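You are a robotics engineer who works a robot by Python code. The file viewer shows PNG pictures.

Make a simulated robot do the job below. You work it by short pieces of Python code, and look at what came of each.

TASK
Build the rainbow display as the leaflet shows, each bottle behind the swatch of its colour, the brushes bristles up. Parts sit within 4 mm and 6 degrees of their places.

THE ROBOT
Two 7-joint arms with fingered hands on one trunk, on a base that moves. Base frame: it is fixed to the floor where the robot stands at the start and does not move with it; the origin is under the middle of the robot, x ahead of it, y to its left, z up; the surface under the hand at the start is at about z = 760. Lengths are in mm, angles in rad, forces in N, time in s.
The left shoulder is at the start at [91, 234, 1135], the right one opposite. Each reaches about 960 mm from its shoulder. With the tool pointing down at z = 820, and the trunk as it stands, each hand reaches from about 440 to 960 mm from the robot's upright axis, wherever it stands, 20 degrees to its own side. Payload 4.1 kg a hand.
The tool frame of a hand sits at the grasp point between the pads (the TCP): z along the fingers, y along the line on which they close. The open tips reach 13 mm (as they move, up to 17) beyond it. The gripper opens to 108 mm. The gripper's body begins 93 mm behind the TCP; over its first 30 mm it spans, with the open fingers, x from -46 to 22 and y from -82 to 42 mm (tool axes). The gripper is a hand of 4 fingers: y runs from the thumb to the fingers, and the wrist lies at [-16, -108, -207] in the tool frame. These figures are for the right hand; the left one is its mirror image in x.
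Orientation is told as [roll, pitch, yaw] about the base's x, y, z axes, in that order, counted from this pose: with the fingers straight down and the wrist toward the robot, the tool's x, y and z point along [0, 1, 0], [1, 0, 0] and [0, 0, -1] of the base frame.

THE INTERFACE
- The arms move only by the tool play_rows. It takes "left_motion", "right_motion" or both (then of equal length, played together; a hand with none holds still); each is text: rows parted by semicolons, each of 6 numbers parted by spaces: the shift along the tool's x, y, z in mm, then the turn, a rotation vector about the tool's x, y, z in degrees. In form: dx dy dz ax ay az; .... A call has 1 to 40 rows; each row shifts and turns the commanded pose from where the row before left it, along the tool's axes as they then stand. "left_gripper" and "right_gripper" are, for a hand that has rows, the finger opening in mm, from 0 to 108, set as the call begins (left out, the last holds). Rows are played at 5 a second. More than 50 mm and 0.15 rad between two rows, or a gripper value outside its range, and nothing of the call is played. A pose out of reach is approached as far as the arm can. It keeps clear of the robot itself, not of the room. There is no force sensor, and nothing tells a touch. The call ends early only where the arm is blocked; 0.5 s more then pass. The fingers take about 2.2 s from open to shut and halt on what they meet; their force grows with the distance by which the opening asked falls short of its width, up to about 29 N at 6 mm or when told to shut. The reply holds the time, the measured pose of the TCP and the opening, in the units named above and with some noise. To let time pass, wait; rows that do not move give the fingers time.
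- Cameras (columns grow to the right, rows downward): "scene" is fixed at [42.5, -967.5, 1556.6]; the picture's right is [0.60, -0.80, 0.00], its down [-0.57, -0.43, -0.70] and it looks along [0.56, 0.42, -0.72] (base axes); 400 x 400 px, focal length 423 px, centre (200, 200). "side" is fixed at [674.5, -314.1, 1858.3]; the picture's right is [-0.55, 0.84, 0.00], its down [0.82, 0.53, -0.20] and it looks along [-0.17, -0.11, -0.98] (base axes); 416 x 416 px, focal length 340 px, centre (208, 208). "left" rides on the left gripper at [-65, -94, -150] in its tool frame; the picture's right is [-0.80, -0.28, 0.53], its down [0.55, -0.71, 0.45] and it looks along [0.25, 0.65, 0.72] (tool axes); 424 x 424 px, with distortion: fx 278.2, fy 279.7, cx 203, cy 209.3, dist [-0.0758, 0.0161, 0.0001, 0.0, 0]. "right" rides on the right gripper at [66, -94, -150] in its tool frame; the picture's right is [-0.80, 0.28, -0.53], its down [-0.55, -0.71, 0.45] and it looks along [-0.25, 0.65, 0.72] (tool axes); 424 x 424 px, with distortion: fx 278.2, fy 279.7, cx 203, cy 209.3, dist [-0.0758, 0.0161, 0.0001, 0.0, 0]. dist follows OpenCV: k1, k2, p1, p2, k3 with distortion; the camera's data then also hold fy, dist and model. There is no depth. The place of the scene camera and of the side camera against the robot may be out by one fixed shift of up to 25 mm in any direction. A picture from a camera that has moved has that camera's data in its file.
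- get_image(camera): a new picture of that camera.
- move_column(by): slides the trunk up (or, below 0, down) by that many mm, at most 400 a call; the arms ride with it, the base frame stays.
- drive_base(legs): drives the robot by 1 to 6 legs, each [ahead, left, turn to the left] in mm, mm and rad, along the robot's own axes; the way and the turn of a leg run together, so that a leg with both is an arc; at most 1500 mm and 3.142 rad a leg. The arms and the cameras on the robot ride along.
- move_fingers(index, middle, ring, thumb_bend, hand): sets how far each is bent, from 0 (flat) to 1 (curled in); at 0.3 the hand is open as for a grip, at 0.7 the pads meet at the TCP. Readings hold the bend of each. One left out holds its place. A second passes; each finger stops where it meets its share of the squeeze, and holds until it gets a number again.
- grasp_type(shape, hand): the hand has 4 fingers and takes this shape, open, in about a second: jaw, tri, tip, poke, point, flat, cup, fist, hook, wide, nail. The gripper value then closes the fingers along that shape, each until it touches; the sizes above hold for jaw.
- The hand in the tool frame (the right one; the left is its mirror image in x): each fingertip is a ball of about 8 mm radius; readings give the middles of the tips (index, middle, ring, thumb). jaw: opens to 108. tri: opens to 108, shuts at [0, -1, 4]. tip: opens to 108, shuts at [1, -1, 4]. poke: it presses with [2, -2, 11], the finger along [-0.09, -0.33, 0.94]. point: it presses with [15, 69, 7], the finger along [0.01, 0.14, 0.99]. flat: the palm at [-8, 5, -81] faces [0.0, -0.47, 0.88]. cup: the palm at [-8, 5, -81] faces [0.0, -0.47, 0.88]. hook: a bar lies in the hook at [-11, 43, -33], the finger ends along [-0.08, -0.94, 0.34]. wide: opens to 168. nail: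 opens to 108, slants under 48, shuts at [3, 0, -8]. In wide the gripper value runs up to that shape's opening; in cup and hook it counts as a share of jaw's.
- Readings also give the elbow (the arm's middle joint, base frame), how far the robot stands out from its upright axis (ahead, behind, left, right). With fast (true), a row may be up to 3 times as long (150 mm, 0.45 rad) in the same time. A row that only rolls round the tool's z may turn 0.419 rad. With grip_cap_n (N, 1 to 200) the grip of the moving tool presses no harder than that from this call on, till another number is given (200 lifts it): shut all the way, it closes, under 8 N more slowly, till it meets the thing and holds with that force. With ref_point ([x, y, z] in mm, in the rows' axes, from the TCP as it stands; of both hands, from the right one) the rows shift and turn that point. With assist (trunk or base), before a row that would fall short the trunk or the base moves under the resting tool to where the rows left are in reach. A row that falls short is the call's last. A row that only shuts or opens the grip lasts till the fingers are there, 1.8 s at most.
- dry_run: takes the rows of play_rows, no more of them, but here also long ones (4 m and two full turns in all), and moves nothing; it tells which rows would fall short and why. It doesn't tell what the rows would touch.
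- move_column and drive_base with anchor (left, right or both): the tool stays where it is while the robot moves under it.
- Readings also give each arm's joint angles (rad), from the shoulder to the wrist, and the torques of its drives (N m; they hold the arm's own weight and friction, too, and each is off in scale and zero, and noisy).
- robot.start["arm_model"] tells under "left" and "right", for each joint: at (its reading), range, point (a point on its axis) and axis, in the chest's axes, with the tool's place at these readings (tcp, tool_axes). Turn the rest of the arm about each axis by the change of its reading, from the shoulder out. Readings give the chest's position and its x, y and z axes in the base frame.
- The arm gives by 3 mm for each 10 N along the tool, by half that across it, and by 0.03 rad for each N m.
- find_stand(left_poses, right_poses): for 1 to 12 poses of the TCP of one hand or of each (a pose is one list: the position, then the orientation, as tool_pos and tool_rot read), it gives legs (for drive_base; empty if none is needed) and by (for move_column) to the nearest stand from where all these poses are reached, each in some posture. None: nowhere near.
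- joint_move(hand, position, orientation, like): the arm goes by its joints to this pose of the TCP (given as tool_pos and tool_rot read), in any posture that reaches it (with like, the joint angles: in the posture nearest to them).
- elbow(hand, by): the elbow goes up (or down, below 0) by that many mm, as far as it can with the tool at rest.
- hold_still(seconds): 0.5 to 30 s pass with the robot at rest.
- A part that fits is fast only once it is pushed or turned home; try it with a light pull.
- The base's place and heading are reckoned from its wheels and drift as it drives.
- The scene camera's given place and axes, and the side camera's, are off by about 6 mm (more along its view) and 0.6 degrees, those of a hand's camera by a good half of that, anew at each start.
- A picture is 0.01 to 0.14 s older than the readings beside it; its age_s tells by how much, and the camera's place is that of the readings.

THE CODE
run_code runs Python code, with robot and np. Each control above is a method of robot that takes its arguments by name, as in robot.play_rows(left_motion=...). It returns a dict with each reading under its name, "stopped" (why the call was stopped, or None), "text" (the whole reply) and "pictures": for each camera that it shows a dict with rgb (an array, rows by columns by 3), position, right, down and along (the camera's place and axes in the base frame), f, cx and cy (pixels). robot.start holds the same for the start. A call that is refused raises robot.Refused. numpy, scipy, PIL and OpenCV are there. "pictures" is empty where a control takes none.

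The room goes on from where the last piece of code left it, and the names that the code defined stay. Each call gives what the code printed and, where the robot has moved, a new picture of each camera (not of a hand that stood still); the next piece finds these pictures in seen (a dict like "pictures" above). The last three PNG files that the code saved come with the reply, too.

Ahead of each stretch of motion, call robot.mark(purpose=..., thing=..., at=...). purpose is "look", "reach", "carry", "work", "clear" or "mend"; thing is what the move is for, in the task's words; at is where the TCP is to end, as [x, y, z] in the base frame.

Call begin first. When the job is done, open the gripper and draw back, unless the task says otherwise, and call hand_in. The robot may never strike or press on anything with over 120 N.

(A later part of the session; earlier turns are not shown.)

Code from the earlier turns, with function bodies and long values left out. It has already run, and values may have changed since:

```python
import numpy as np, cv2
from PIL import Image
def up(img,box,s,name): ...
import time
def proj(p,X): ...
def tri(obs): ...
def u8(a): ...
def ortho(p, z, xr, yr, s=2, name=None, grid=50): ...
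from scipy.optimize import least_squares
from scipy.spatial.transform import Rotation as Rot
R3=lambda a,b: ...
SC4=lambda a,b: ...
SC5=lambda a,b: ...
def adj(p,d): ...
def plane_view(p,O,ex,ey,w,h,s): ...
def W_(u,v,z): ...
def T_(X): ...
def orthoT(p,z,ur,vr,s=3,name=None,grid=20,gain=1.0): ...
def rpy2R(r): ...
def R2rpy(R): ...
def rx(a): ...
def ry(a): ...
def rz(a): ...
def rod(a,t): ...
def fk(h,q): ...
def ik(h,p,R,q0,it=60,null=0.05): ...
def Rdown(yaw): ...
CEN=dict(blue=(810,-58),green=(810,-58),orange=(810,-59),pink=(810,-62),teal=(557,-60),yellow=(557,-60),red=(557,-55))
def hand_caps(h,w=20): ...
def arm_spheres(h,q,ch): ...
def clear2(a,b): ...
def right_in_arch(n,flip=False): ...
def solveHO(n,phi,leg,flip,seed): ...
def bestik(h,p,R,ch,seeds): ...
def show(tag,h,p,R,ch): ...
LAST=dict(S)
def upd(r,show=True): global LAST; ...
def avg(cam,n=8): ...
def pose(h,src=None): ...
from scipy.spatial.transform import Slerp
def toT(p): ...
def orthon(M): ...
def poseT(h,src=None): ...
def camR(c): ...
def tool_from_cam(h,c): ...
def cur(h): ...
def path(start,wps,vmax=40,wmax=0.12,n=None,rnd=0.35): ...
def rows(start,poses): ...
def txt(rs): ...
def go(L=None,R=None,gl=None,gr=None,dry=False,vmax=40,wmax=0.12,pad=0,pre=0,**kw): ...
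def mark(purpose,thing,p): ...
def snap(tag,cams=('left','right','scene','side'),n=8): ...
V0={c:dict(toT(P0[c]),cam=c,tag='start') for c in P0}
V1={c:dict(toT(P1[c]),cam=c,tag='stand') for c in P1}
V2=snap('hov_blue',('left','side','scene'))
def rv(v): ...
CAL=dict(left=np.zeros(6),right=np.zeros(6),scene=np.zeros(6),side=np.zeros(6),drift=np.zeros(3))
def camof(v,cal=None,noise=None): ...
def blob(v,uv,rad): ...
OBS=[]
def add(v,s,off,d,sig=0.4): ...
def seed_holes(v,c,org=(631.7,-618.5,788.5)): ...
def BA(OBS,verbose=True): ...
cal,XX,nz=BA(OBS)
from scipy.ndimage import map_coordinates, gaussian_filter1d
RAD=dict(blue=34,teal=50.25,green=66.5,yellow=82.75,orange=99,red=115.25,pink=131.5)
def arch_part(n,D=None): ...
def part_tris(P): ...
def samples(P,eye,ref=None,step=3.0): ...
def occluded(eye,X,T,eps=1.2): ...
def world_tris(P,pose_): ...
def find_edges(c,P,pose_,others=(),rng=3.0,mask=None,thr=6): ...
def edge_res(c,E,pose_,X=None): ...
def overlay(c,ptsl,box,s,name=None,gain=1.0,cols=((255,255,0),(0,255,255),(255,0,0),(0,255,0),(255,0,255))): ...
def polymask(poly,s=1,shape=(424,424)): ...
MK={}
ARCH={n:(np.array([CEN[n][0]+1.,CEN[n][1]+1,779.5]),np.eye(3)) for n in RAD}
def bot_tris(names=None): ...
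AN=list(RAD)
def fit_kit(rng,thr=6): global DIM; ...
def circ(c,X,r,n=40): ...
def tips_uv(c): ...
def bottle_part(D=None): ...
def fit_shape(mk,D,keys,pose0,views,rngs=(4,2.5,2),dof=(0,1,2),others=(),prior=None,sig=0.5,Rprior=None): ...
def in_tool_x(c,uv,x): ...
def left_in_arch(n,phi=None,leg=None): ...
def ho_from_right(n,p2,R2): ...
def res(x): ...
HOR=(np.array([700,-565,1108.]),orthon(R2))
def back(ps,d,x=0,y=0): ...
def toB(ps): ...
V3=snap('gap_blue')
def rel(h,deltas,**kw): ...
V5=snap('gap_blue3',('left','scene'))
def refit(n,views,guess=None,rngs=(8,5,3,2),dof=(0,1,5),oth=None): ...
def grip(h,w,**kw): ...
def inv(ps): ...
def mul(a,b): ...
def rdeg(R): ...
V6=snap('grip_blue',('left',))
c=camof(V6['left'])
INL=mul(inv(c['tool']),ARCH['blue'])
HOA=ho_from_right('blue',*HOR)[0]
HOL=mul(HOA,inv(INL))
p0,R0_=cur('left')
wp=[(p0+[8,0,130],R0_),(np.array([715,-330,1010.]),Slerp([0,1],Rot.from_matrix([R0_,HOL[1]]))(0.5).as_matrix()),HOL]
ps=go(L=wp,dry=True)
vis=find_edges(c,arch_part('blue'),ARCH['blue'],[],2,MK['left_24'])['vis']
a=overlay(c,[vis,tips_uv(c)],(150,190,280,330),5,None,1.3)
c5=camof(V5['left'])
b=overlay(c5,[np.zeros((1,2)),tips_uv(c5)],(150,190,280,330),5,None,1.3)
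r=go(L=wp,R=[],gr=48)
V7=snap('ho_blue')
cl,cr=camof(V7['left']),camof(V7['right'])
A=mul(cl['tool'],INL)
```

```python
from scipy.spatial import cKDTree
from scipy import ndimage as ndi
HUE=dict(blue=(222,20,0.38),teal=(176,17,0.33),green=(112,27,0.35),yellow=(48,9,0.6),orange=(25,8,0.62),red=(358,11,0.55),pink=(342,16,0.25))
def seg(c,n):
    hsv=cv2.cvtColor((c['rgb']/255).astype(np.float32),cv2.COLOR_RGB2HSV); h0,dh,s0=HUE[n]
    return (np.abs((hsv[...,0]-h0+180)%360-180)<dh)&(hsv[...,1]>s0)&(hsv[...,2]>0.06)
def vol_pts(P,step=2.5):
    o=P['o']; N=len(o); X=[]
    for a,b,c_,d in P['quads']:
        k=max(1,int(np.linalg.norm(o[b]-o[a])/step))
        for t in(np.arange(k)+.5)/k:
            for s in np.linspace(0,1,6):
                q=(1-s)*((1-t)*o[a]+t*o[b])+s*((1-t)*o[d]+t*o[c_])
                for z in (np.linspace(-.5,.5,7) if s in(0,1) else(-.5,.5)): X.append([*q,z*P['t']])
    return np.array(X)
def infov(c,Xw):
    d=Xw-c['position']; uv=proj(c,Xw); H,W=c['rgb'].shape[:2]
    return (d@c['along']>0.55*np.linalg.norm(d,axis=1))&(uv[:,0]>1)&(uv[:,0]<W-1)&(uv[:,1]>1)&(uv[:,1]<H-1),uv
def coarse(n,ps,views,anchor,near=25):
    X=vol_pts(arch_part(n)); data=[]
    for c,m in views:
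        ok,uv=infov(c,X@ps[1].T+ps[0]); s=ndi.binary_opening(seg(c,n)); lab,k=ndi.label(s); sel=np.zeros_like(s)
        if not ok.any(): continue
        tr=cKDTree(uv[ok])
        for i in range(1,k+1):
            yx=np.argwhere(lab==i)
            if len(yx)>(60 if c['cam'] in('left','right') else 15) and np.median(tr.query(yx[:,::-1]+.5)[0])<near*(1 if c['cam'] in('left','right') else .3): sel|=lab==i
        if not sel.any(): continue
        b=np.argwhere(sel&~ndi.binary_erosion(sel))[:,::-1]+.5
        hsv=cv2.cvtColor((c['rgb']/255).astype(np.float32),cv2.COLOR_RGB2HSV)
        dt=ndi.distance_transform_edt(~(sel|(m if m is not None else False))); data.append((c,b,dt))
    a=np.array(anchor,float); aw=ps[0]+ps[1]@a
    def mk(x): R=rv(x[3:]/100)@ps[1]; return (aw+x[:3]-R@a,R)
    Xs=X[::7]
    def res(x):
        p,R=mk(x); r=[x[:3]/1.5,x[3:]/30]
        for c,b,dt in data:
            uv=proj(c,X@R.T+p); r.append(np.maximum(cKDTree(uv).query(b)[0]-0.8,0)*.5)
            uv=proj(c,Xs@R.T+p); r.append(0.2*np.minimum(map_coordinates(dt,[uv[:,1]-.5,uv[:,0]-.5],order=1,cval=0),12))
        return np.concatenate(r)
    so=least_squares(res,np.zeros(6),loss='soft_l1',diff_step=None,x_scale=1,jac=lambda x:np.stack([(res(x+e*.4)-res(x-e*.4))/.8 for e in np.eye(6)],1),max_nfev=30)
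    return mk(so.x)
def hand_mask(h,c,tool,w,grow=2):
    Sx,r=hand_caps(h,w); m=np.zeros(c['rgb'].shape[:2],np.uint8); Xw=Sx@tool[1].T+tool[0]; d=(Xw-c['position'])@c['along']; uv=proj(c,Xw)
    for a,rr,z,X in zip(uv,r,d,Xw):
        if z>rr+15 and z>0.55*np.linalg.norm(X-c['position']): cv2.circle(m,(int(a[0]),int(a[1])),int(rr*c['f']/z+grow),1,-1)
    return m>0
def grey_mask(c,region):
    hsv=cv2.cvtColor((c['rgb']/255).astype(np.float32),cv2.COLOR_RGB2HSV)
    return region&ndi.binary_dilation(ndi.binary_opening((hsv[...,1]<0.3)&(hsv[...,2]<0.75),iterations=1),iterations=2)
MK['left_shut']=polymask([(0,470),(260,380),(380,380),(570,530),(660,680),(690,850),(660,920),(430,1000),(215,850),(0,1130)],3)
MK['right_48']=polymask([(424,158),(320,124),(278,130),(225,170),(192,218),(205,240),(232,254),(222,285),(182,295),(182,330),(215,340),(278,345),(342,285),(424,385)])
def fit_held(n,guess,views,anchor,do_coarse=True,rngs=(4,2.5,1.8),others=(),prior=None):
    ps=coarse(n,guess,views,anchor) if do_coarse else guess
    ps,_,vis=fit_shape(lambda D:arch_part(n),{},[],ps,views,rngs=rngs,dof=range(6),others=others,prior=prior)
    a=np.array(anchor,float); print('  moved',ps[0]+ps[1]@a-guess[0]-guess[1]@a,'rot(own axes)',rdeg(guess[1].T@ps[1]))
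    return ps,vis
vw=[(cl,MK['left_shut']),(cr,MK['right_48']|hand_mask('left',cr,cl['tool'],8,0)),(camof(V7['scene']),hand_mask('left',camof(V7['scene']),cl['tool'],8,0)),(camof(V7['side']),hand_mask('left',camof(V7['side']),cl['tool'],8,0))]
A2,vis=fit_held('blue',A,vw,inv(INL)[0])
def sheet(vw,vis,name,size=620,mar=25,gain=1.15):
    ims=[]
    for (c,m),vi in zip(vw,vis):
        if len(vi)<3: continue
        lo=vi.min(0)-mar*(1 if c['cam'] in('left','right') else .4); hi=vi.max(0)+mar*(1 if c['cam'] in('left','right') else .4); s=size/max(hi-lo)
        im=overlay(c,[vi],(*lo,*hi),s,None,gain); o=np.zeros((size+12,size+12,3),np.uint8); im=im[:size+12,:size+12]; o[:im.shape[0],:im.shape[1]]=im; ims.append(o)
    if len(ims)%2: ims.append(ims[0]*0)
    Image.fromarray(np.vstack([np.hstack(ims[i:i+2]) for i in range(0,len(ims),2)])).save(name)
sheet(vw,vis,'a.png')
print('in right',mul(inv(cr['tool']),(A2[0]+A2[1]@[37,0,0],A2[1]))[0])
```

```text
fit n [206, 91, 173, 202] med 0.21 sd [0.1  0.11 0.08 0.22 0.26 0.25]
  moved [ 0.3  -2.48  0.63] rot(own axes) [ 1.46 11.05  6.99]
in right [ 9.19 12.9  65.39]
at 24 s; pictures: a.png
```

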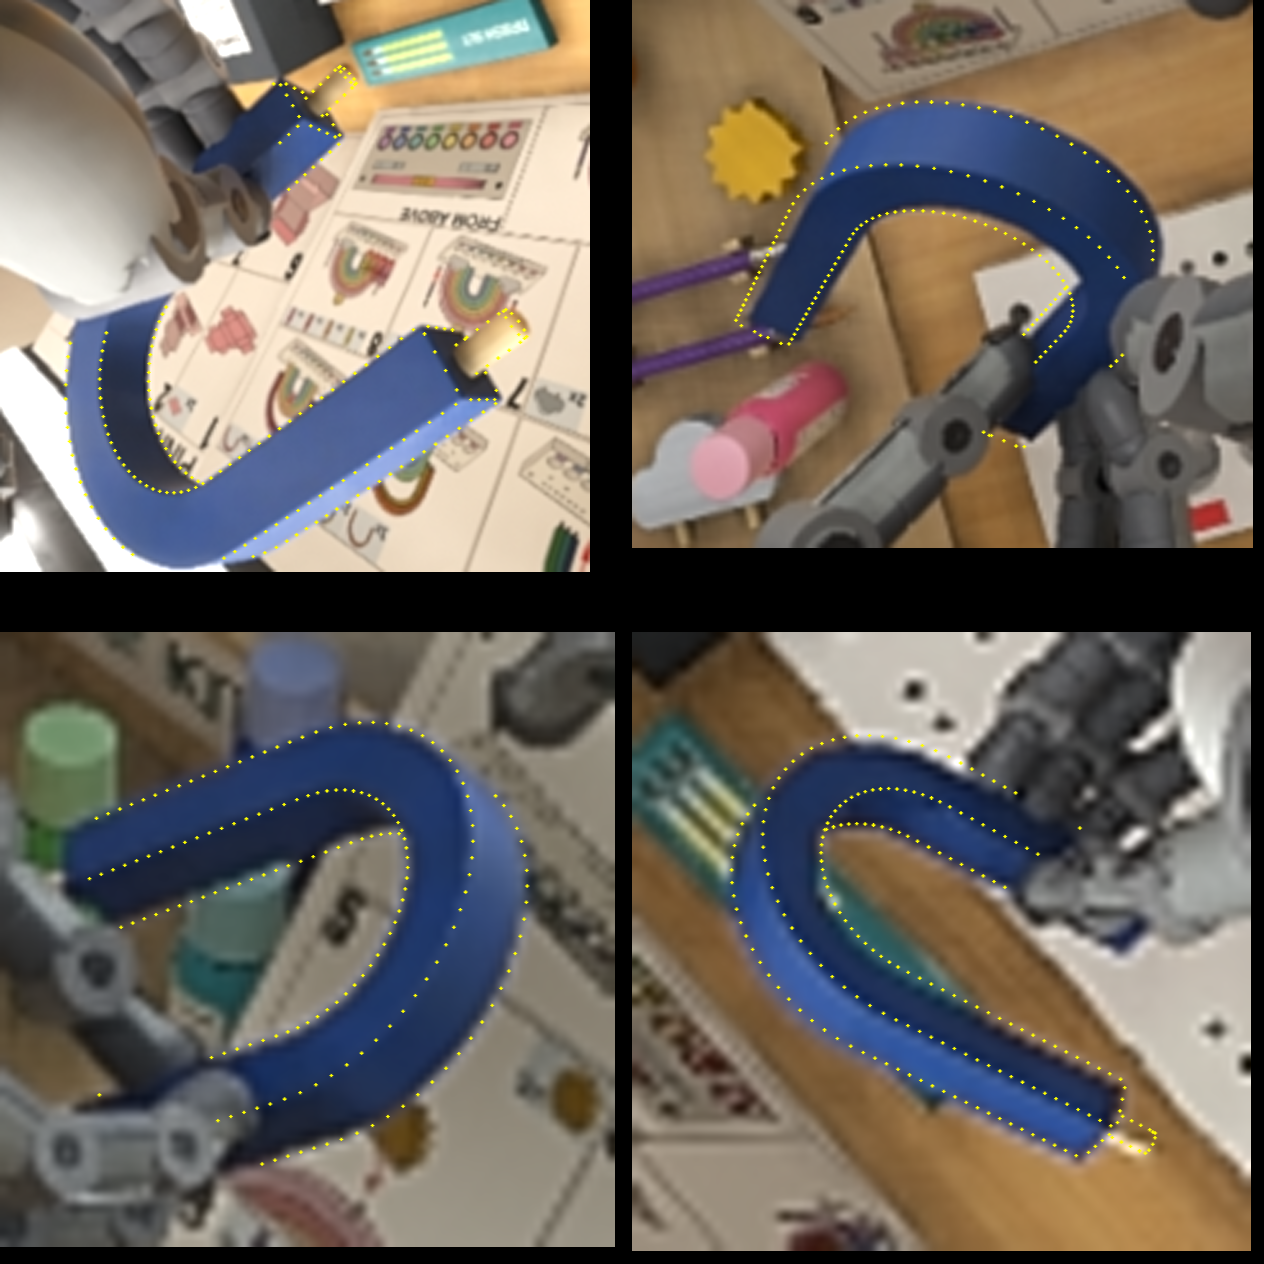

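```python
HOLES={}
for i,n in enumerate(AN[::-1]): HOLES['hL%d'%i]=(0,RAD[n],3.3);HOLES['hR%d'%i]=(0,-RAD[n],3.3)
HOLES.update(cL0=(-32,132.5,3.3),cL1=(-32,92.5,3.3),cR1=(-32,-92.5,3.3),cR0=(-32,-132.5,3.3),bL=(0,168.5,5.5),bR=(0,-168.5,5.5))
INST={}; BLK=[]   # instances: pose, kind
def inst(name,ps,kind): INST[name]=dict(ps=(np.array(ps[0],float),np.array(ps[1],float)),kind=kind); return name
hX=np.array([XX[k] for k in HOLES]); inst('board',(np.array([np.mean([XX[k][0] for k in HOLES if k[0]=='h']),np.mean([XX[k][1] for k in HOLES if k[0]=='h']),hX[:,2].mean()]),rz(0.3)@np.eye(3)),'board')
INST['board']['ps']=(INST['board']['ps'][0],rz(-0.3))
def hole_obs(v,bname='board',tol=2.0,mask=None,skip=()):
    c=camof(v); p,R=INST[bname]['ps']; X=[];uvs=[];nm=[]
    for k,(a,b,r_) in HOLES.items():
        if k in skip: continue
        Xw=p+R@[a,b,0]; ok,uv=infov(c,Xw[None]); uv=uv[0]
        if not ok[0] or (mask is not None and mask[int(uv[1]),int(uv[0])]): continue
        d=(Xw-c['position']); rad=r_*c['f']/(d@c['along'])
        if -d[2]/np.linalg.norm(d)<0.4: continue
        m=blob(v,uv,rad)
        if m is not None and np.linalg.norm(m-uv)<tol: X.append([a,b,0]);uvs.append(m);nm.append(k)
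    return np.array(X,float),np.array(uvs),nm
def add_holes(v,bname='board',tol=2.0,mask=None,skip=()):
    X,uv,nm=hole_obs(v,bname,tol,mask,skip)
    if len(X): BLK.append(dict(v=v,inst=bname,X=np.repeat(X,2,0),tg=np.repeat(uv,2,0),n=np.tile(np.eye(2),(len(X),1)),w=np.full(2*len(X),1/0.2),kind='holes'))
    return nm
def add_edges(v,name,P,mask=None,others=(),rng=2.0,sig=0.8):
    c=camof(v); E=find_edges(c,P,INST[name]['ps'],others,rng if v['cam'] in('left','right') else 1.4,mask)
    if len(E['idx'])>5: BLK.append(dict(v=v,inst=name,X=E['X'],tg=E['tg'],n=E['n'],w=E['w']/sig,kind='edges',P=P,mask=mask,others=others,sig=sig))
def GBA(iters=4,refresh=True,verbose=True):
    vs=[];
    for b in BLK:
        if b['v']['cam'] in('left','right') and not any(b['v'] is w for w in vs): vs.append(b['v'])
    off={'left':0,'right':6,'scene':12,'side':18,'drift':24}; n=27; vo={}
    for v in vs: vo[id(v)]=n; n+=6; v.setdefault('noise',np.zeros(6))
    io={}
    for k in INST: io[k]=n; n+=6
    zi=n; n+=1
    global ZFLAT
    for it in range(iters):
        H=np.zeros((n,n)); g=np.zeros(n); tot=[]
        def addr(idx,J,r): H[np.ix_(idx,idx)]+=J.T@J; g[idx]+=J.T@r
        for b in BLK:
            v=b['v']; cam=v['cam']; p,R=INST[b['inst']]['ps']; hand=cam in('left','right')
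            if refresh and it==2 and b['kind']=='edges':
                E=find_edges(camof(v),b['P'],(p,R),b['others'],1.6 if hand else 1.2,b['mask'])
                b.update(X=E['X'],tg=E['tg'],n=E['n'],w=E['w']/b['sig'])
            if len(b['X'])==0: continue
            def f(x):
                cal={**CAL,cam:CAL[cam]+x[:6],'drift':CAL['drift']+x[12:15]}
                c=camof(v,cal,v['noise']+x[15:21] if hand else None)
                return ((proj(c,b['X']@(rv(x[9:12])@R).T+p+x[6:9])-b['tg'])*b['n']).sum(1)*b['w']
            m=21 if hand else 12; r=f(np.zeros(21)); J=np.stack([(f(np.eye(21)[i]*1e-4)-r)/1e-4 for i in range(m)],1)
            w=1/np.sqrt(1+(r/1.0)**2); idx=list(range(off[cam],off[cam]+6))+list(range(io[b['inst']],io[b['inst']]+6))
            if hand: idx+=[24,25,26]+list(range(vo[id(v)],vo[id(v)]+6))
            addr(idx,J*w[:,None],r*w); b['med']=np.median(np.abs(r/b['w']))
        def prior(i,val,sig): H[i,i]+=1/sig**2; g[i]+=val/sig**2
        for c_,s in(('left',(2,.005)),('right',(2,.005)),('scene',(15,.01)),('side',(15,.01))):
            for i in range(6): prior(off[c_]+i,CAL[c_][i],s[i//3])
        for i in range(3): prior(24+i,CAL['drift'][i],(6,6,.01)[i])
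        for v in vs:
            for i in range(6): prior(vo[id(v)]+i,v['noise'][i],(.25,.0006)[i//3])
        for k,I in INST.items():
            p,R=I['ps']; o=io[k]
            for i in range(6): prior(o+i,0,(100,1)[i//3])
            if I['kind'] in('flat','board'):
                prior(o+3,-R[1,2],0.001); prior(o+4,R[0,2],0.001)
            if I['kind']=='flat': addr([o+2,zi],np.array([[1,-1]])/0.1,np.array([p[2]-ZFLAT])/0.1)
            if I['kind']=='point':
                for i in range(3,6): prior(o+i,0,1e-4)
        prior(zi,0,100)
        d=-np.linalg.solve(H,g)
        for c_ in('left','right','scene','side'): CAL[c_]=CAL[c_]+d[off[c_]:off[c_]+6]
        CAL['drift']=CAL['drift']+d[24:27]; ZFLAT+=d[zi]
        for v in vs: v['noise']=v['noise']+d[vo[id(v)]:vo[id(v)]+6]
        for k,I in INST.items(): I['ps']=(I['ps'][0]+d[io[k]:io[k]+3],rv(d[io[k]+3:io[k]+6])@I['ps'][1])
    sd=np.sqrt(np.diag(np.linalg.inv(H)))
    if verbose:
        for c_ in('left','right','scene','side'): print(c_,CAL[c_][:3],np.degrees(CAL[c_][3:]),'sd',sd[off[c_]:off[c_]+3])
        print('zflat',ZFLAT,'drift',CAL['drift'],[(k,I['ps'][0],rdeg(I['ps'][1])) for k,I in INST.items() if I['kind']=='board'])
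        print('max view noise',np.abs([v['noise'][:3] for v in vs]).max(0),np.degrees(np.abs([v['noise'][3:] for v in vs]).max(0)))
ZFLAT=780.27
K0=dict(blue=(811.74,-56.72),teal=(559.93,-59.86),green=(811.86,-56.67),yellow=(560.25,-59.71),orange=(810.72,-59.88),red=(558.42,-54.91),pink=(812.26,-61.53))
for n in AN: inst('k_'+n,(np.r_[K0[n],ZFLAT],np.eye(3)),'flat')
tr={n:world_tris(arch_part(n),INST['k_'+n]['ps']) for n in AN}; bt=bot_tris(['purple','orange'])
for v,m in [(V2['left'],MK['left_24']),(V3['left'],MK['left_24']),(V1['left'],MK['left_open']),(V0['right'],MK['right_open']),(V0['left'],MK['left_open']),(V3['right'],MK['right_open']),(V0['side'],None),(V1['scene'],None)]:
    for n in AN:
        if v is V3['right'] and n in('blue','green'): continue
        add_edges(v,'k_'+n,arch_part(n),m,[tr[k] for k in AN if k!=n and abs(CEN[k][0]-CEN[n][0])<50]+bt,3)
for v,m in[(V0['scene'],None),(V0['right'],MK['right_open']),(V1['right'],None),(V2['side'],None),(V3['right'],MK['right_open']),(V7['left'],MK['left_shut'])]:
    print(v['cam'],v['tag'],len(add_holes(v,tol=3,mask=m)))
for v,n,uv,sg in OBS:
    if n in HOLES or n not in XX or 'peg' in n or n in('b_fl','tray_fr'): continue
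    if 'p_'+n not in INST: inst('p_'+n,(XX[n],np.eye(3)),'point')
    BLK.append(dict(v=v,inst='p_'+n,X=np.zeros((2,3)),tg=np.array([uv,uv]),n=np.eye(2),w=np.full(2,1/0.6),kind='pt'))
inst('ho_blue',A2,'free')
for k,(c_,m) in zip(('left','right','scene','side'),vw): add_edges(V7[k],'ho_blue',arch_part('blue'),m,rng=3)
t0=time.time(); GBA(5); print(time.time()-t0)
print([(b['v']['cam'],b['v']['tag'],b['inst'],round(float(b['med']),2)) for b in BLK if b['inst'] in('board','ho_blue')])
A2=INST['ho_blue']['ps']; vw=[(camof(V7[k]),m) for k,(c_,m) in zip(('left','right','scene','side'),vw)]
sheet(vw,[find_edges(c,arch_part('blue'),A2,[],2,m)['vis'] for c,m in vw],'a.png')
```

```text
scene start 20
right start 5
right stand 10
side hov_blue 20
right gap_blue 9
left ho_blue 18
left [2.56 2.69 1.6 ] [ 0.07 -0.6   0.15] sd [0.41 0.46 0.61]
right [ 1.06 -0.15  2.52] [-0.01  0.18 -0.13] sd [0.57 0.7  0.53]
scene [ 5.81  1.86 -9.43] [-0.37 -0.33 -0.24] sd [0.99 0.76 0.9 ]
side [ 3.92  5.69 -7.8 ] [-0.25 -0.47  0.01] sd [1.46 1.38 0.78]
zflat 778.3711292599951 drift [ 0.48 -1.42  0.  ] [('board', array([ 632.61, -616.77,  788.24]), array([ 0.01,  0.  , -0.3 ]))]
max view noise [0.49 0.82 0.57] [0.08 0.03 0.03]
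2.0152502059936523
[('scene', 'start', 'board', 0.07), ('right', 'start', 'board', 0.08), ('right', 'stand', 'board', 0.06), ('side', 'hov_blue', 'board', 0.07), ('right', 'gap_blue', 'board', 0.12), ('left', 'ho_blue', 'board', 0.05), ('left', 'ho_blue', 'ho_blue', 0.34), ('right', 'ho_blue', 'ho_blue', 0.3), ('scene', 'ho_blue', 'ho_blue', 0.21), ('side', 'ho_blue', 'ho_blue', 0.15)]
at 24 s; pictures: a.png
```

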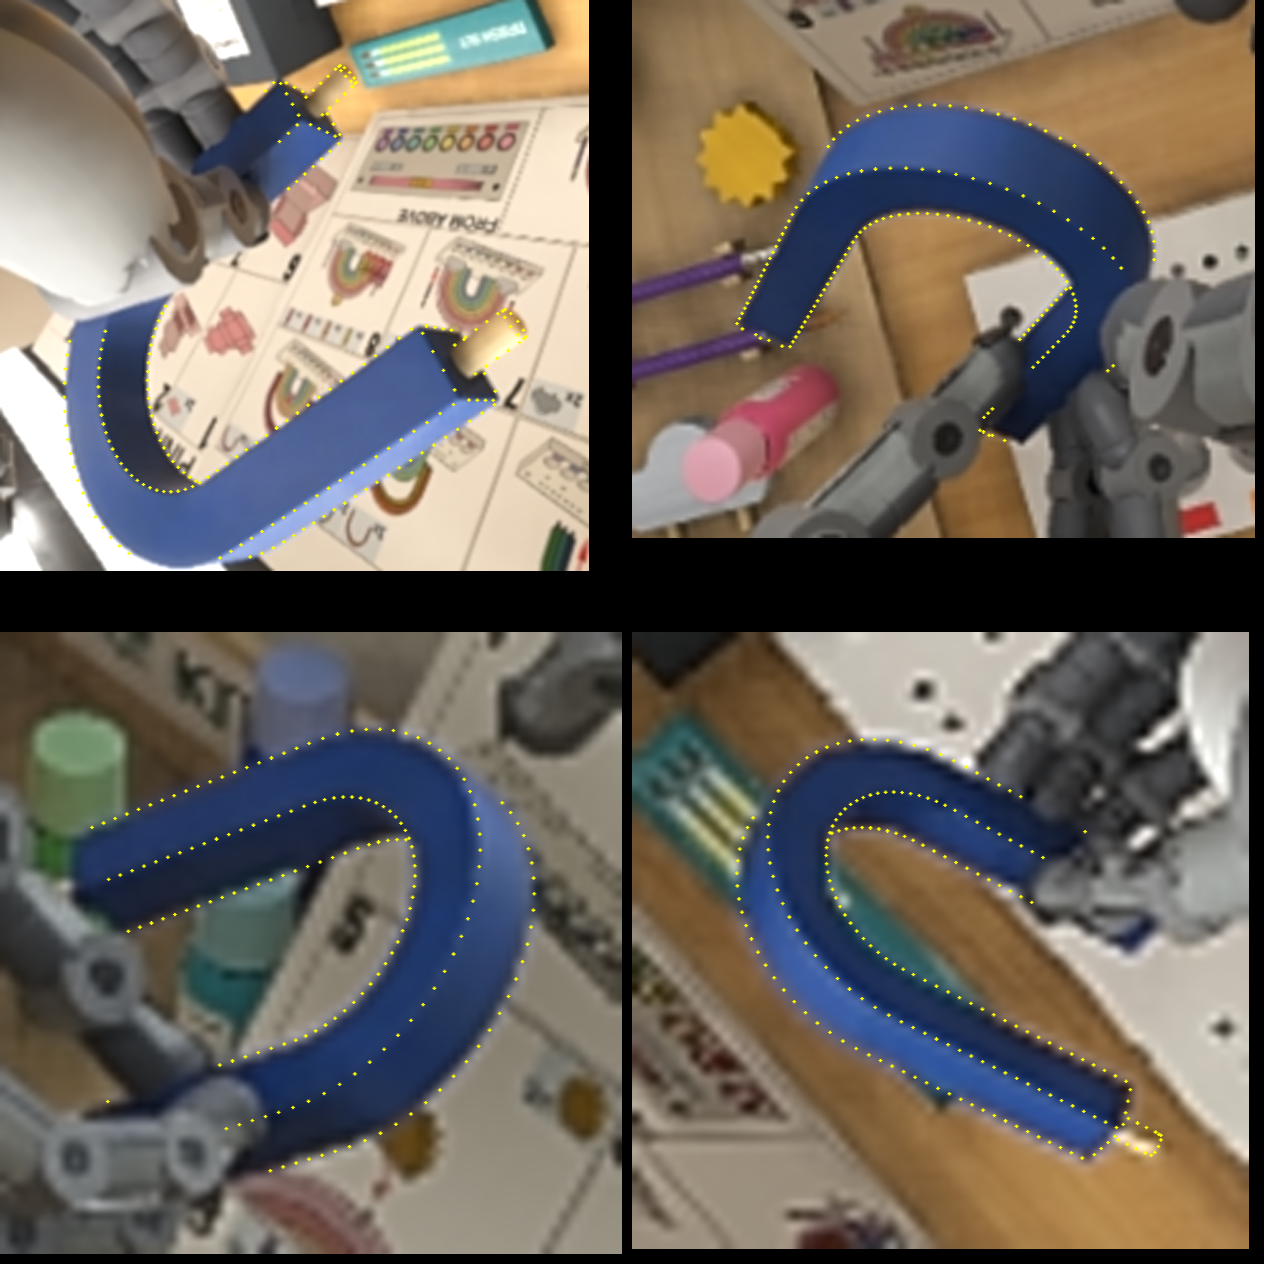

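```python
def mid(a,b,t): return (a[0]*(1-t)+b[0]*t,Slerp([0,1],Rot.from_matrix([a[1],b[1]]))(t).as_matrix())
def right_in_arch(n,flip=False):
    R=np.array([[0,1,0],[0,0,-1],[-1,0,0.]]).T
    return np.array([RAD[n]+3,0.5,0.]),R
G=mul(A2,right_in_arch('blue'))
wp=[(back(G,28)[0],G[1],25),(*G,14)]
ps=go(R=wp,dry=True)
mark('reach','blue arch',G[0])
r=go(R=wp)
V8=snap('ho_blue2',('right','left'))
cl,cr=camof(V8['left']),camof(V8['right'])
vw=[(cl,MK['left_shut']),(cr,MK['right_48']|hand_mask('left',cr,cl['tool'],8,0))]
A3,vis=fit_held('blue',A2,vw,[0,-34,0],do_coarse=False)
print('apex in right',mul(inv(cr['tool']),mul(A3,right_in_arch('blue')))[0],rdeg(cr['tool'][1].T@mul(A3,right_in_arch('blue'))[1]))
sheet(vw,vis,'a.png')
```

```text
6 rows; every row is in reach
right fingertips at the last pose, as now bent (base frame): [[567.0, -733.0, 1076.0], [552.0, -743.0, 1070.0], [531.0, -782.0, 1133.0], [524.0, -712.0, 1119.0]]
right at [ 712.79 -562.56 1097.2 ] err [-0.46 -1.41 -0.18] rot err [-0.22 -0.05 -0.06] read [0.69 1.3  1.1 ] w 48.1 q [ 75.  69. -59. 104. 107. -78.  95.] t 25.7
  fit n [210, 117] med 0.25 sd [0.09 0.13 0.09 0.23 0.24 0.27]
  moved [ 1.17 -0.43 -0.03] rot(own axes) [-0.49 -0.04  0.43]
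apex in right [2.07 0.88 0.19] [ 0.16 -0.35  0.4 ]
at 26 s; pictures: scene, right, side, a.png
```

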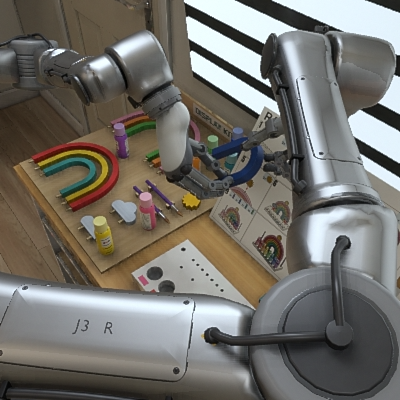

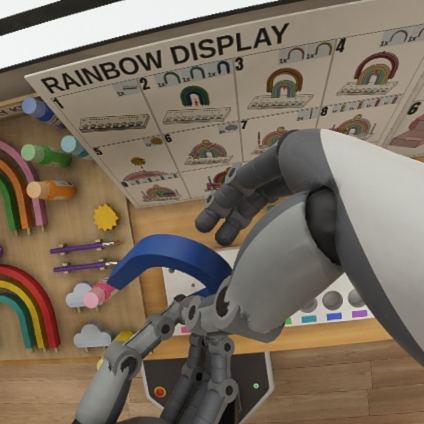

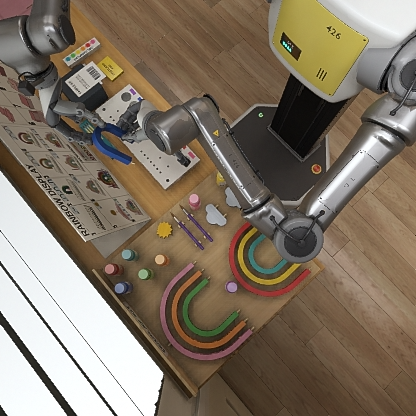

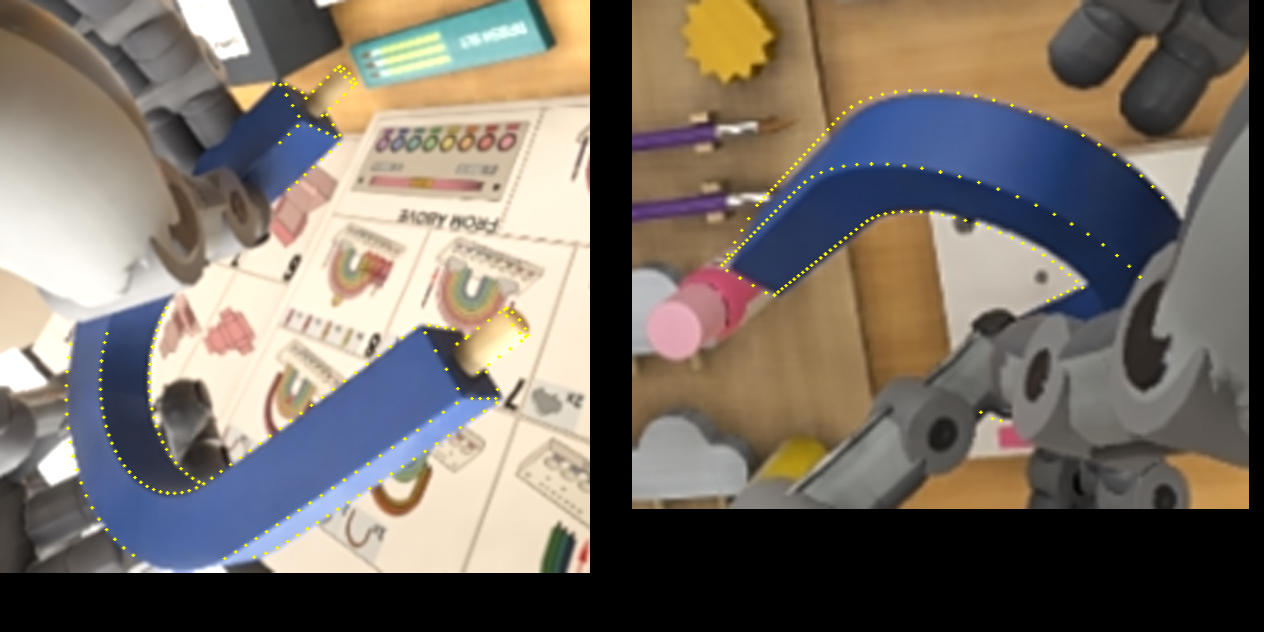

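```python
G=mul(A3,right_in_arch('blue'))
r=go(R=[G],gr=0,pad=4)
print(r['right_fingertips'])
r=grip('right',0)
pl=cur('left')
mark('clear','blue arch',back(pl,45)[0])
r=go(L=[back(pl,45)],gl=30,pre=3,vmax=20)
print(r['right_fingertips'],r['right_width'])
V9=snap('ho_blue3')
def views_for(Vx,extra=True,lm='left_24',wl=30):
    cl,cr=camof(Vx['left']),camof(Vx['right'])
    out=[(cl,MK[lm]|hand_mask('right',cl,cr['tool'],12,0)),(cr,MK['right_shut']|hand_mask('left',cr,cl['tool'],wl,0))]
    for k in('scene','side'):
        if k in Vx and extra:
            c=camof(Vx[k]); m=hand_mask('left',c,cl['tool'],wl,0)|hand_mask('right',c,cr['tool'],12,0)
            for h,qq in Vx['left'].get('q',{}).items(): pass
            out.append((c,m))
    return out
MK['right_shut']=polymask([(424,158),(320,124),(278,130),(225,170),(190,228),(192,262),(182,290),(200,315),(268,335),(342,285),(424,385)])
vw=views_for(V9)
A4,vis=fit_held('blue',A3,vw,[34,0,0])
INR=mul(inv(vw[1][0]['tool']),A4); e=mul(INR,right_in_arch('blue')); print('in right',e[0],rdeg(e[1]))
sheet(vw,vis,'a.png')
up(u8(V9['right']['rgb']*1.3),(40,220,280,424),5,'b.png')
```

```text
right at [ 715.4  -561.21 1097.24] err [0.74 0.09 0.16] rot err [-0.11 -0.28  0.37] read [0.59 0.62 2.06] w 15.5 q [ 75.  69. -59. 103. 107. -79.  94.] t 27.2
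[[10.3, 12.5, 5.0], [-8.6, 13.8, 4.7], [-26.9, -7.8, -60.0], [-1.3, -18.9, 2.7]]
right w 10.8 tips [[8.0, 10.9, 4.7], [-5.3, 11.4, 4.2], [-26.9, -6.5, -64.8], [-0.8, -16.4, 2.0]] at [ 714.57 -559.76 1097.62] t 27.9
left at [ 623.56 -511.8  1073.98] err [-3.47  0.78 -1.8 ] rot err [ 0.01  0.12 -0.11] read [-0.03 -0.47  0.82] w 31.2 q [ 67.  26. -53. 122.  68. -68. -65.] t 30.8
[[5.4, 11.6, 5.2], [-12.7, 10.2, 4.3], [-28.4, -5.1, -71.3], [-0.8, -16.4, 2.0]] 10.2
  fit n [142, 109, 176, 203] med 0.24 sd [0.12 0.14 0.15 0.39 0.3  0.34]
  moved [-2.26  0.75 -0.45] rot(own axes) [-4.86  4.35  4.71]
in right [-1.79 -1.94  1.19] [ 4.39 -4.48  5.08]
at 31 s; pictures: scene, right, left, side, a.png, b.png
```

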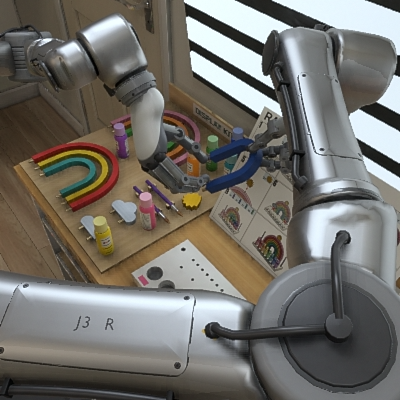

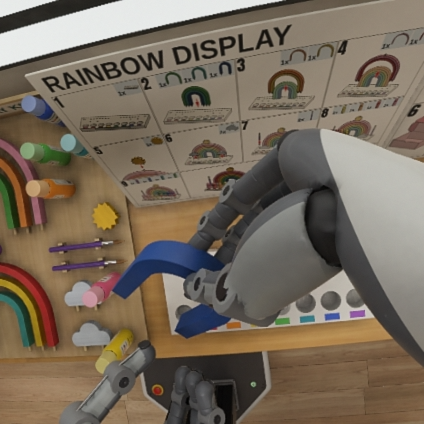

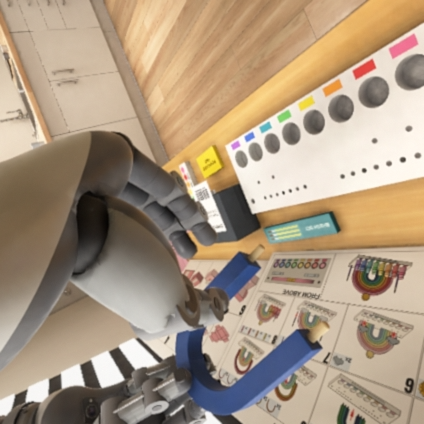

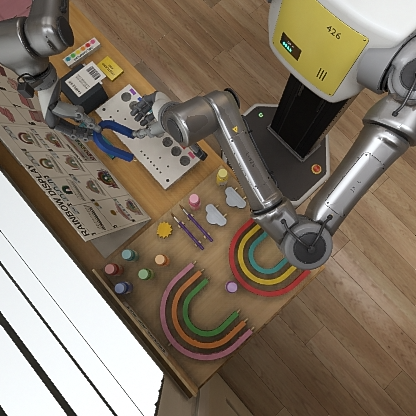

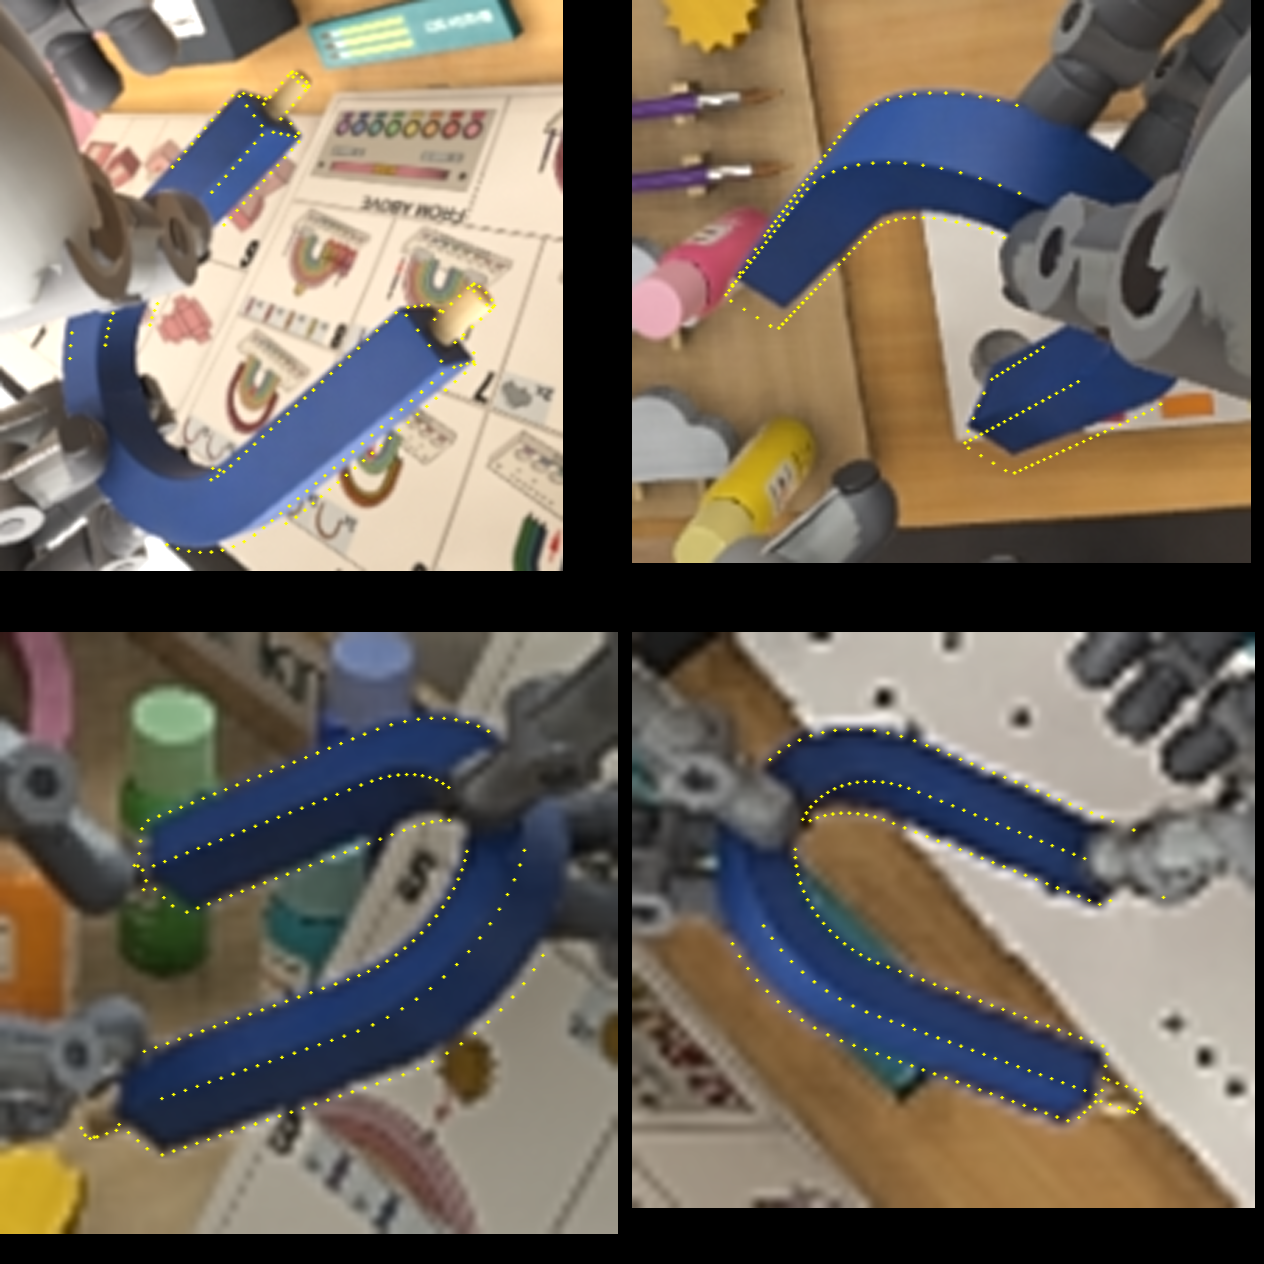

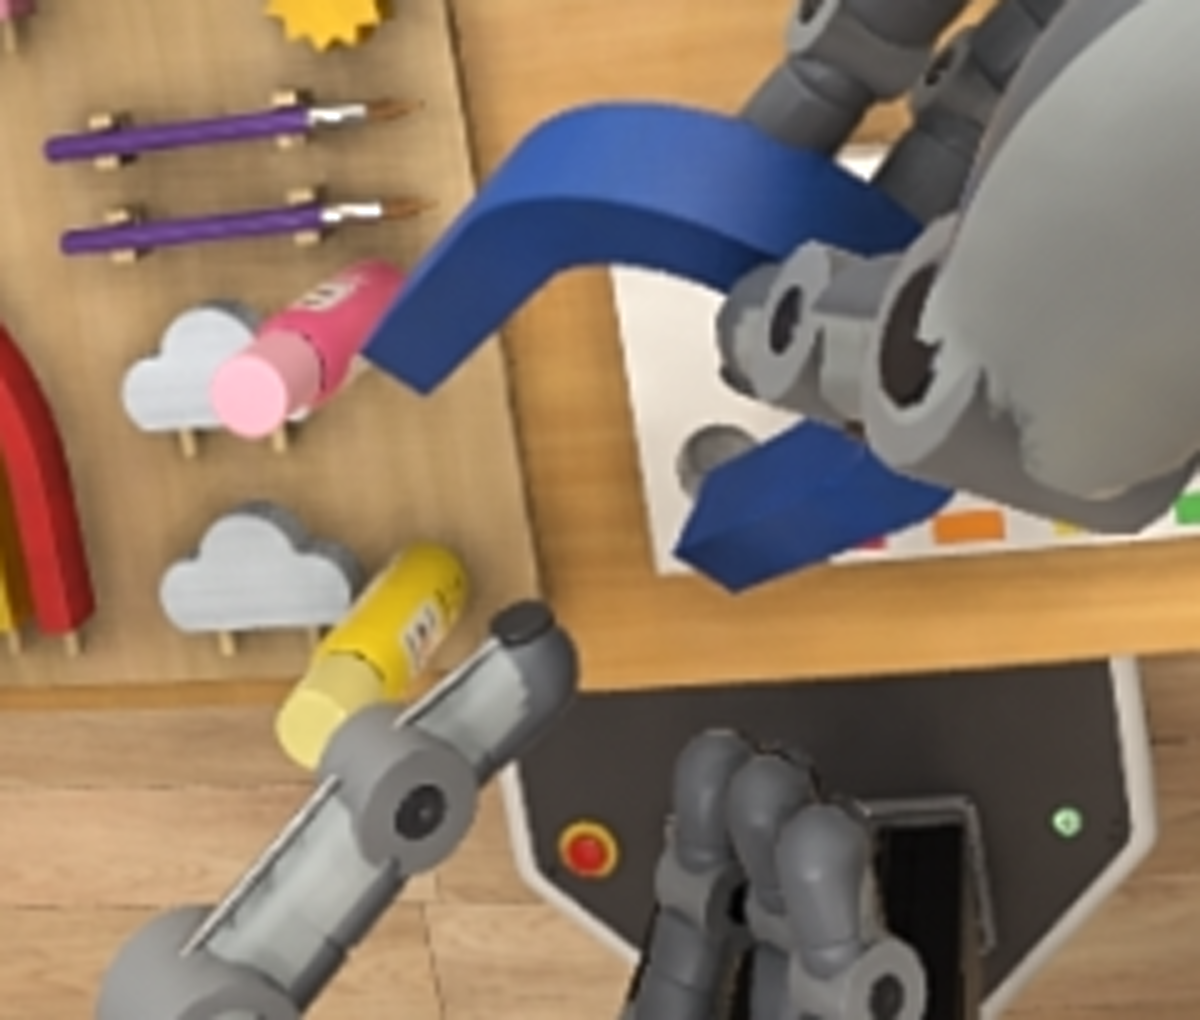

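```python
def coarse(n,ps,views,anchor,near=25,sa=3.0):
    X=vol_pts(arch_part(n),2.0); data=[]
    for c,m in views:
        hand=c['cam'] in('left','right')
        ok,uv=infov(c,X@ps[1].T+ps[0]); s=ndi.binary_opening(seg(c,n)); lab,k=ndi.label(s); sel=np.zeros_like(s)
        if not ok.any(): continue
        tr=cKDTree(uv[ok])
        for i in range(1,k+1):
            yx=np.argwhere(lab==i)
            if len(yx)>(60 if hand else 15) and np.median(tr.query(yx[:,::-1]+.5)[0])<near*(1 if hand else .15): sel|=lab==i
        if not sel.any(): continue
        b=np.argwhere(sel&~ndi.binary_erosion(sel))[:,::-1]+.5
        dt=ndi.distance_transform_edt(~(sel|(m if m is not None else False))); data.append((c,b,dt,1 if hand else .5))
    a=np.array(anchor,float); aw=ps[0]+ps[1]@a
    def mk(x): R=rv(x[3:]/100)@ps[1]; return (aw+x[:3]-R@a,R)
    Xs=X[::5]
    def res(x):
        p,R=mk(x); r=[x[:3]/sa,x[3:]/30]
        for c,b,dt,w in data:
            uv=proj(c,X@R.T+p); r.append(np.maximum(cKDTree(uv).query(b)[0]-0.8,0)*.5*w)
            uv=proj(c,Xs@R.T+p); r.append(w*0.5*np.clip(map_coordinates(dt,[uv[:,1]-.5,uv[:,0]-.5],order=1,cval=0)-.7,0,12))
        return np.concatenate(r)
    so=least_squares(res,np.zeros(6),loss='soft_l1',jac=lambda x:np.stack([(res(x+e*.4)-res(x-e*.4))/.8 for e in np.eye(6)],1),max_nfev=40)
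    return mk(so.x)
A4,vis=fit_held('blue',A4,vw[:2],[34,0,0],rngs=(5,4,3,2,1.6))
INR=mul(inv(vw[1][0]['tool']),A4); e=mul(INR,right_in_arch('blue')); print('in right',e[0],rdeg(e[1]))
sheet(vw,[find_edges(c,arch_part('blue'),A4,[],2,m)['vis'] for c,m in vw],'a.png')
Image.fromarray(np.hstack([seg(c,'blue')[:400]*255 for c,m in vw[:3]]).astype(np.uint8)).save('b.png')
```

```text
fit n [182, 61] med 0.28 sd [0.12 0.14 0.16 0.34 0.31 0.35]
  moved [-1.37 -3.15  0.23] rot(own axes) [-1.31 -2.16 -1.04]
in right [-4.82 -2.15 -0.53] [ 2.14 -3.58  6.34]
at 31 s; pictures: a.png, b.png
```

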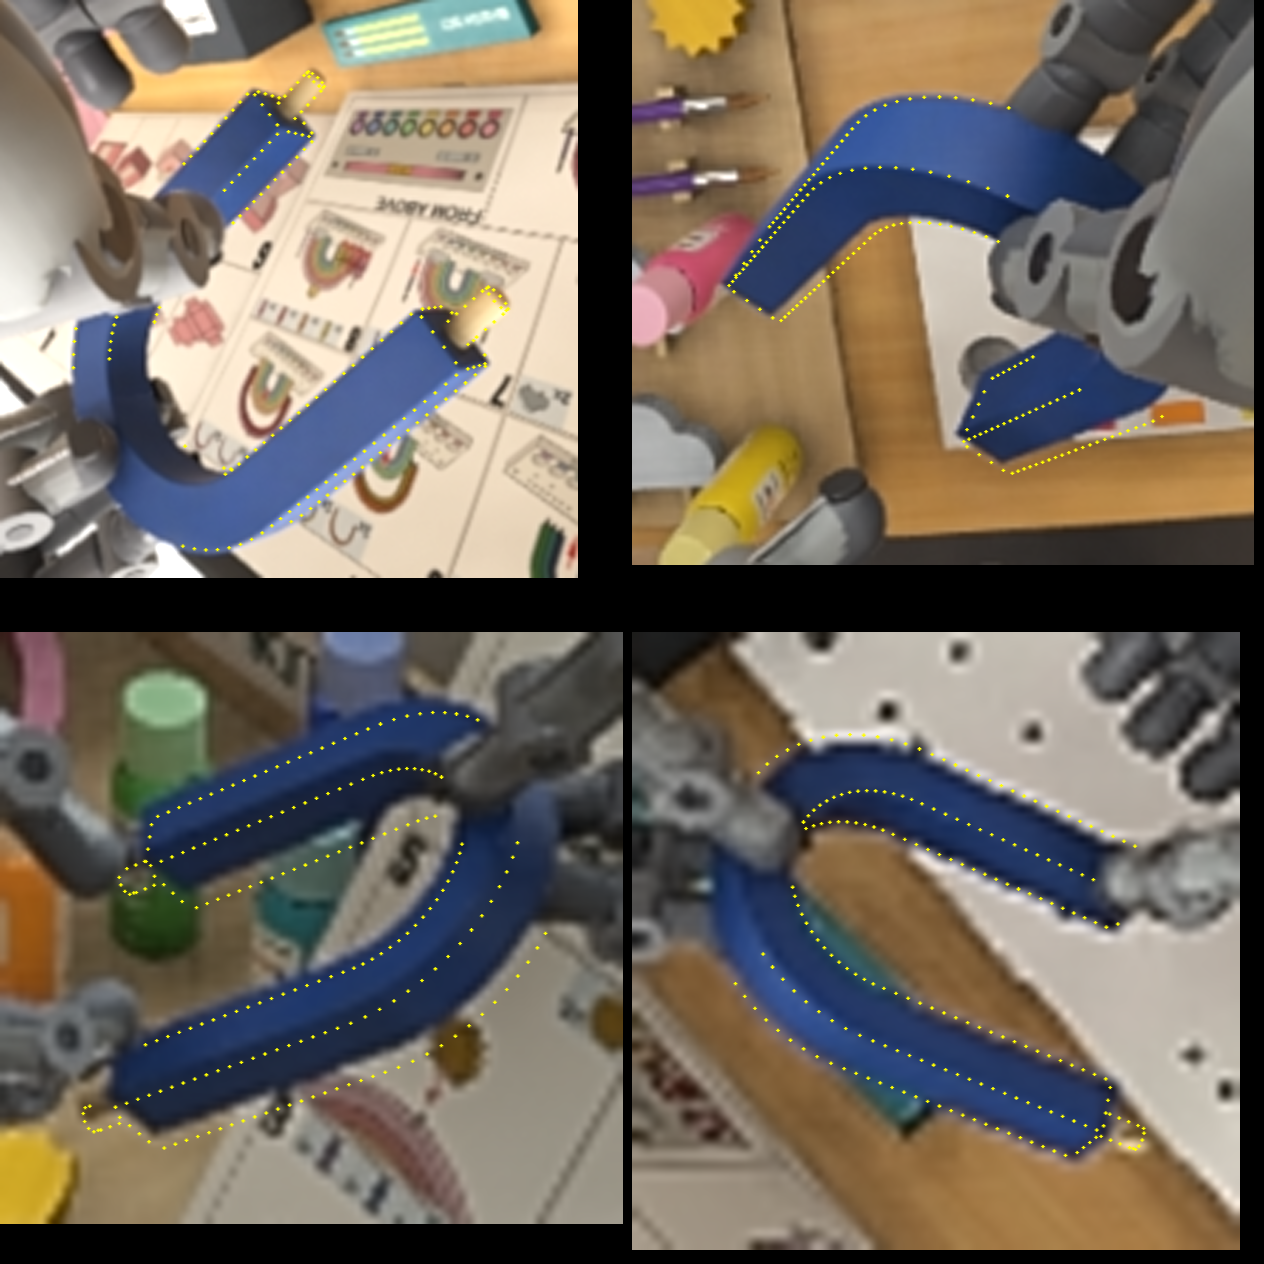

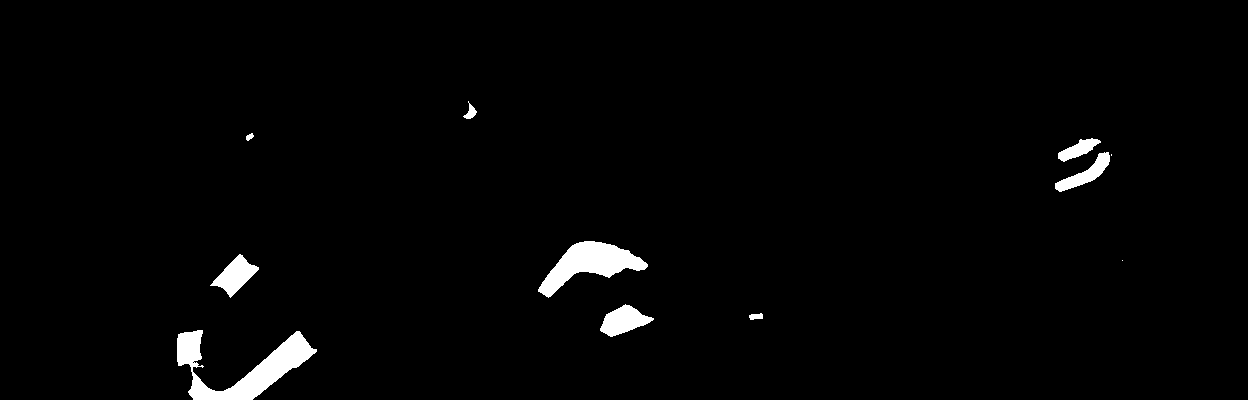

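```python
V10=snap('ho_blue4')
for k in V10: print(k,V10[k]['age_s'],V9[k]['age_s'],np.abs(V10[k]['rgb']-V9[k]['rgb']).max(2).__gt__(25).sum(),V10[k]['position']-V9[k]['position'],V9[k]['sd'][0])
vw=views_for(V10)
for c,m in vw[:2]:
    X,uv,nm=hole_obs(c,tol=5,mask=m); B=INST['board']['ps']
    if len(X): print(c['cam'],nm,(uv-proj(c,X@B[1].T+B[0])).mean(0))
for k in range(2):
    A_,vis=fit_held('blue',A4,vw[k:k+1],[34,0,0],rngs=(4,3,2,1.6))
    e=mul(mul(inv(vw[1][0]['tool']),A_),right_in_arch('blue')); print('in right',e[0],rdeg(e[1]))
c=vw[1][0]
overlay(c,[vis[0],tips_uv(c),find_edges(c,arch_part('red'),INST['k_red']['ps'])['vis'],find_edges(c,arch_part('pink'),INST['k_pink']['ps'])['vis']],(0,130,300,380),4,'a.png',1.3)
```

```text
left 0.079 0.079 0 [0. 0. 0.] [0. 0. 0.]
right 0.069 0.069 0 [0. 0. 0.] [0. 0. 0.]
scene 0.073 0.073 0 [0. 0. 0.] [0. 0. 0.]
side 0.074 0.074 0 [0. 0. 0.] [0. 0. 0.]
left ['hR0', 'hL1', 'hR1', 'hL2', 'hR2', 'hL3', 'hR3', 'hL4', 'hR4', 'hL5', 'hR5', 'hL6', 'hR6', 'cL0', 'cL1', 'cR1', 'cR0', 'bR'] [-0.46 -0.91]
  fit n [183] med 0.23 sd [0.22 0.34 0.29 0.44 0.47 0.47]
  moved [-1.53  2.19  1.67] rot(own axes) [ 1.5  -0.3   0.09]
in right [-3.85 -4.98  0.53] [ 1.89 -3.65  4.83]
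  fit n [155] med 0.11 sd [0.23 0.36 0.73 0.43 0.34 0.35]
  moved [ 0.81  3.05 -2.05] rot(own axes) [ 0.86 -0.42  0.29]
in right [-2.81 -1.07  2.46] [ 1.76 -3.87  5.46]
at 31 s; pictures: a.png
```

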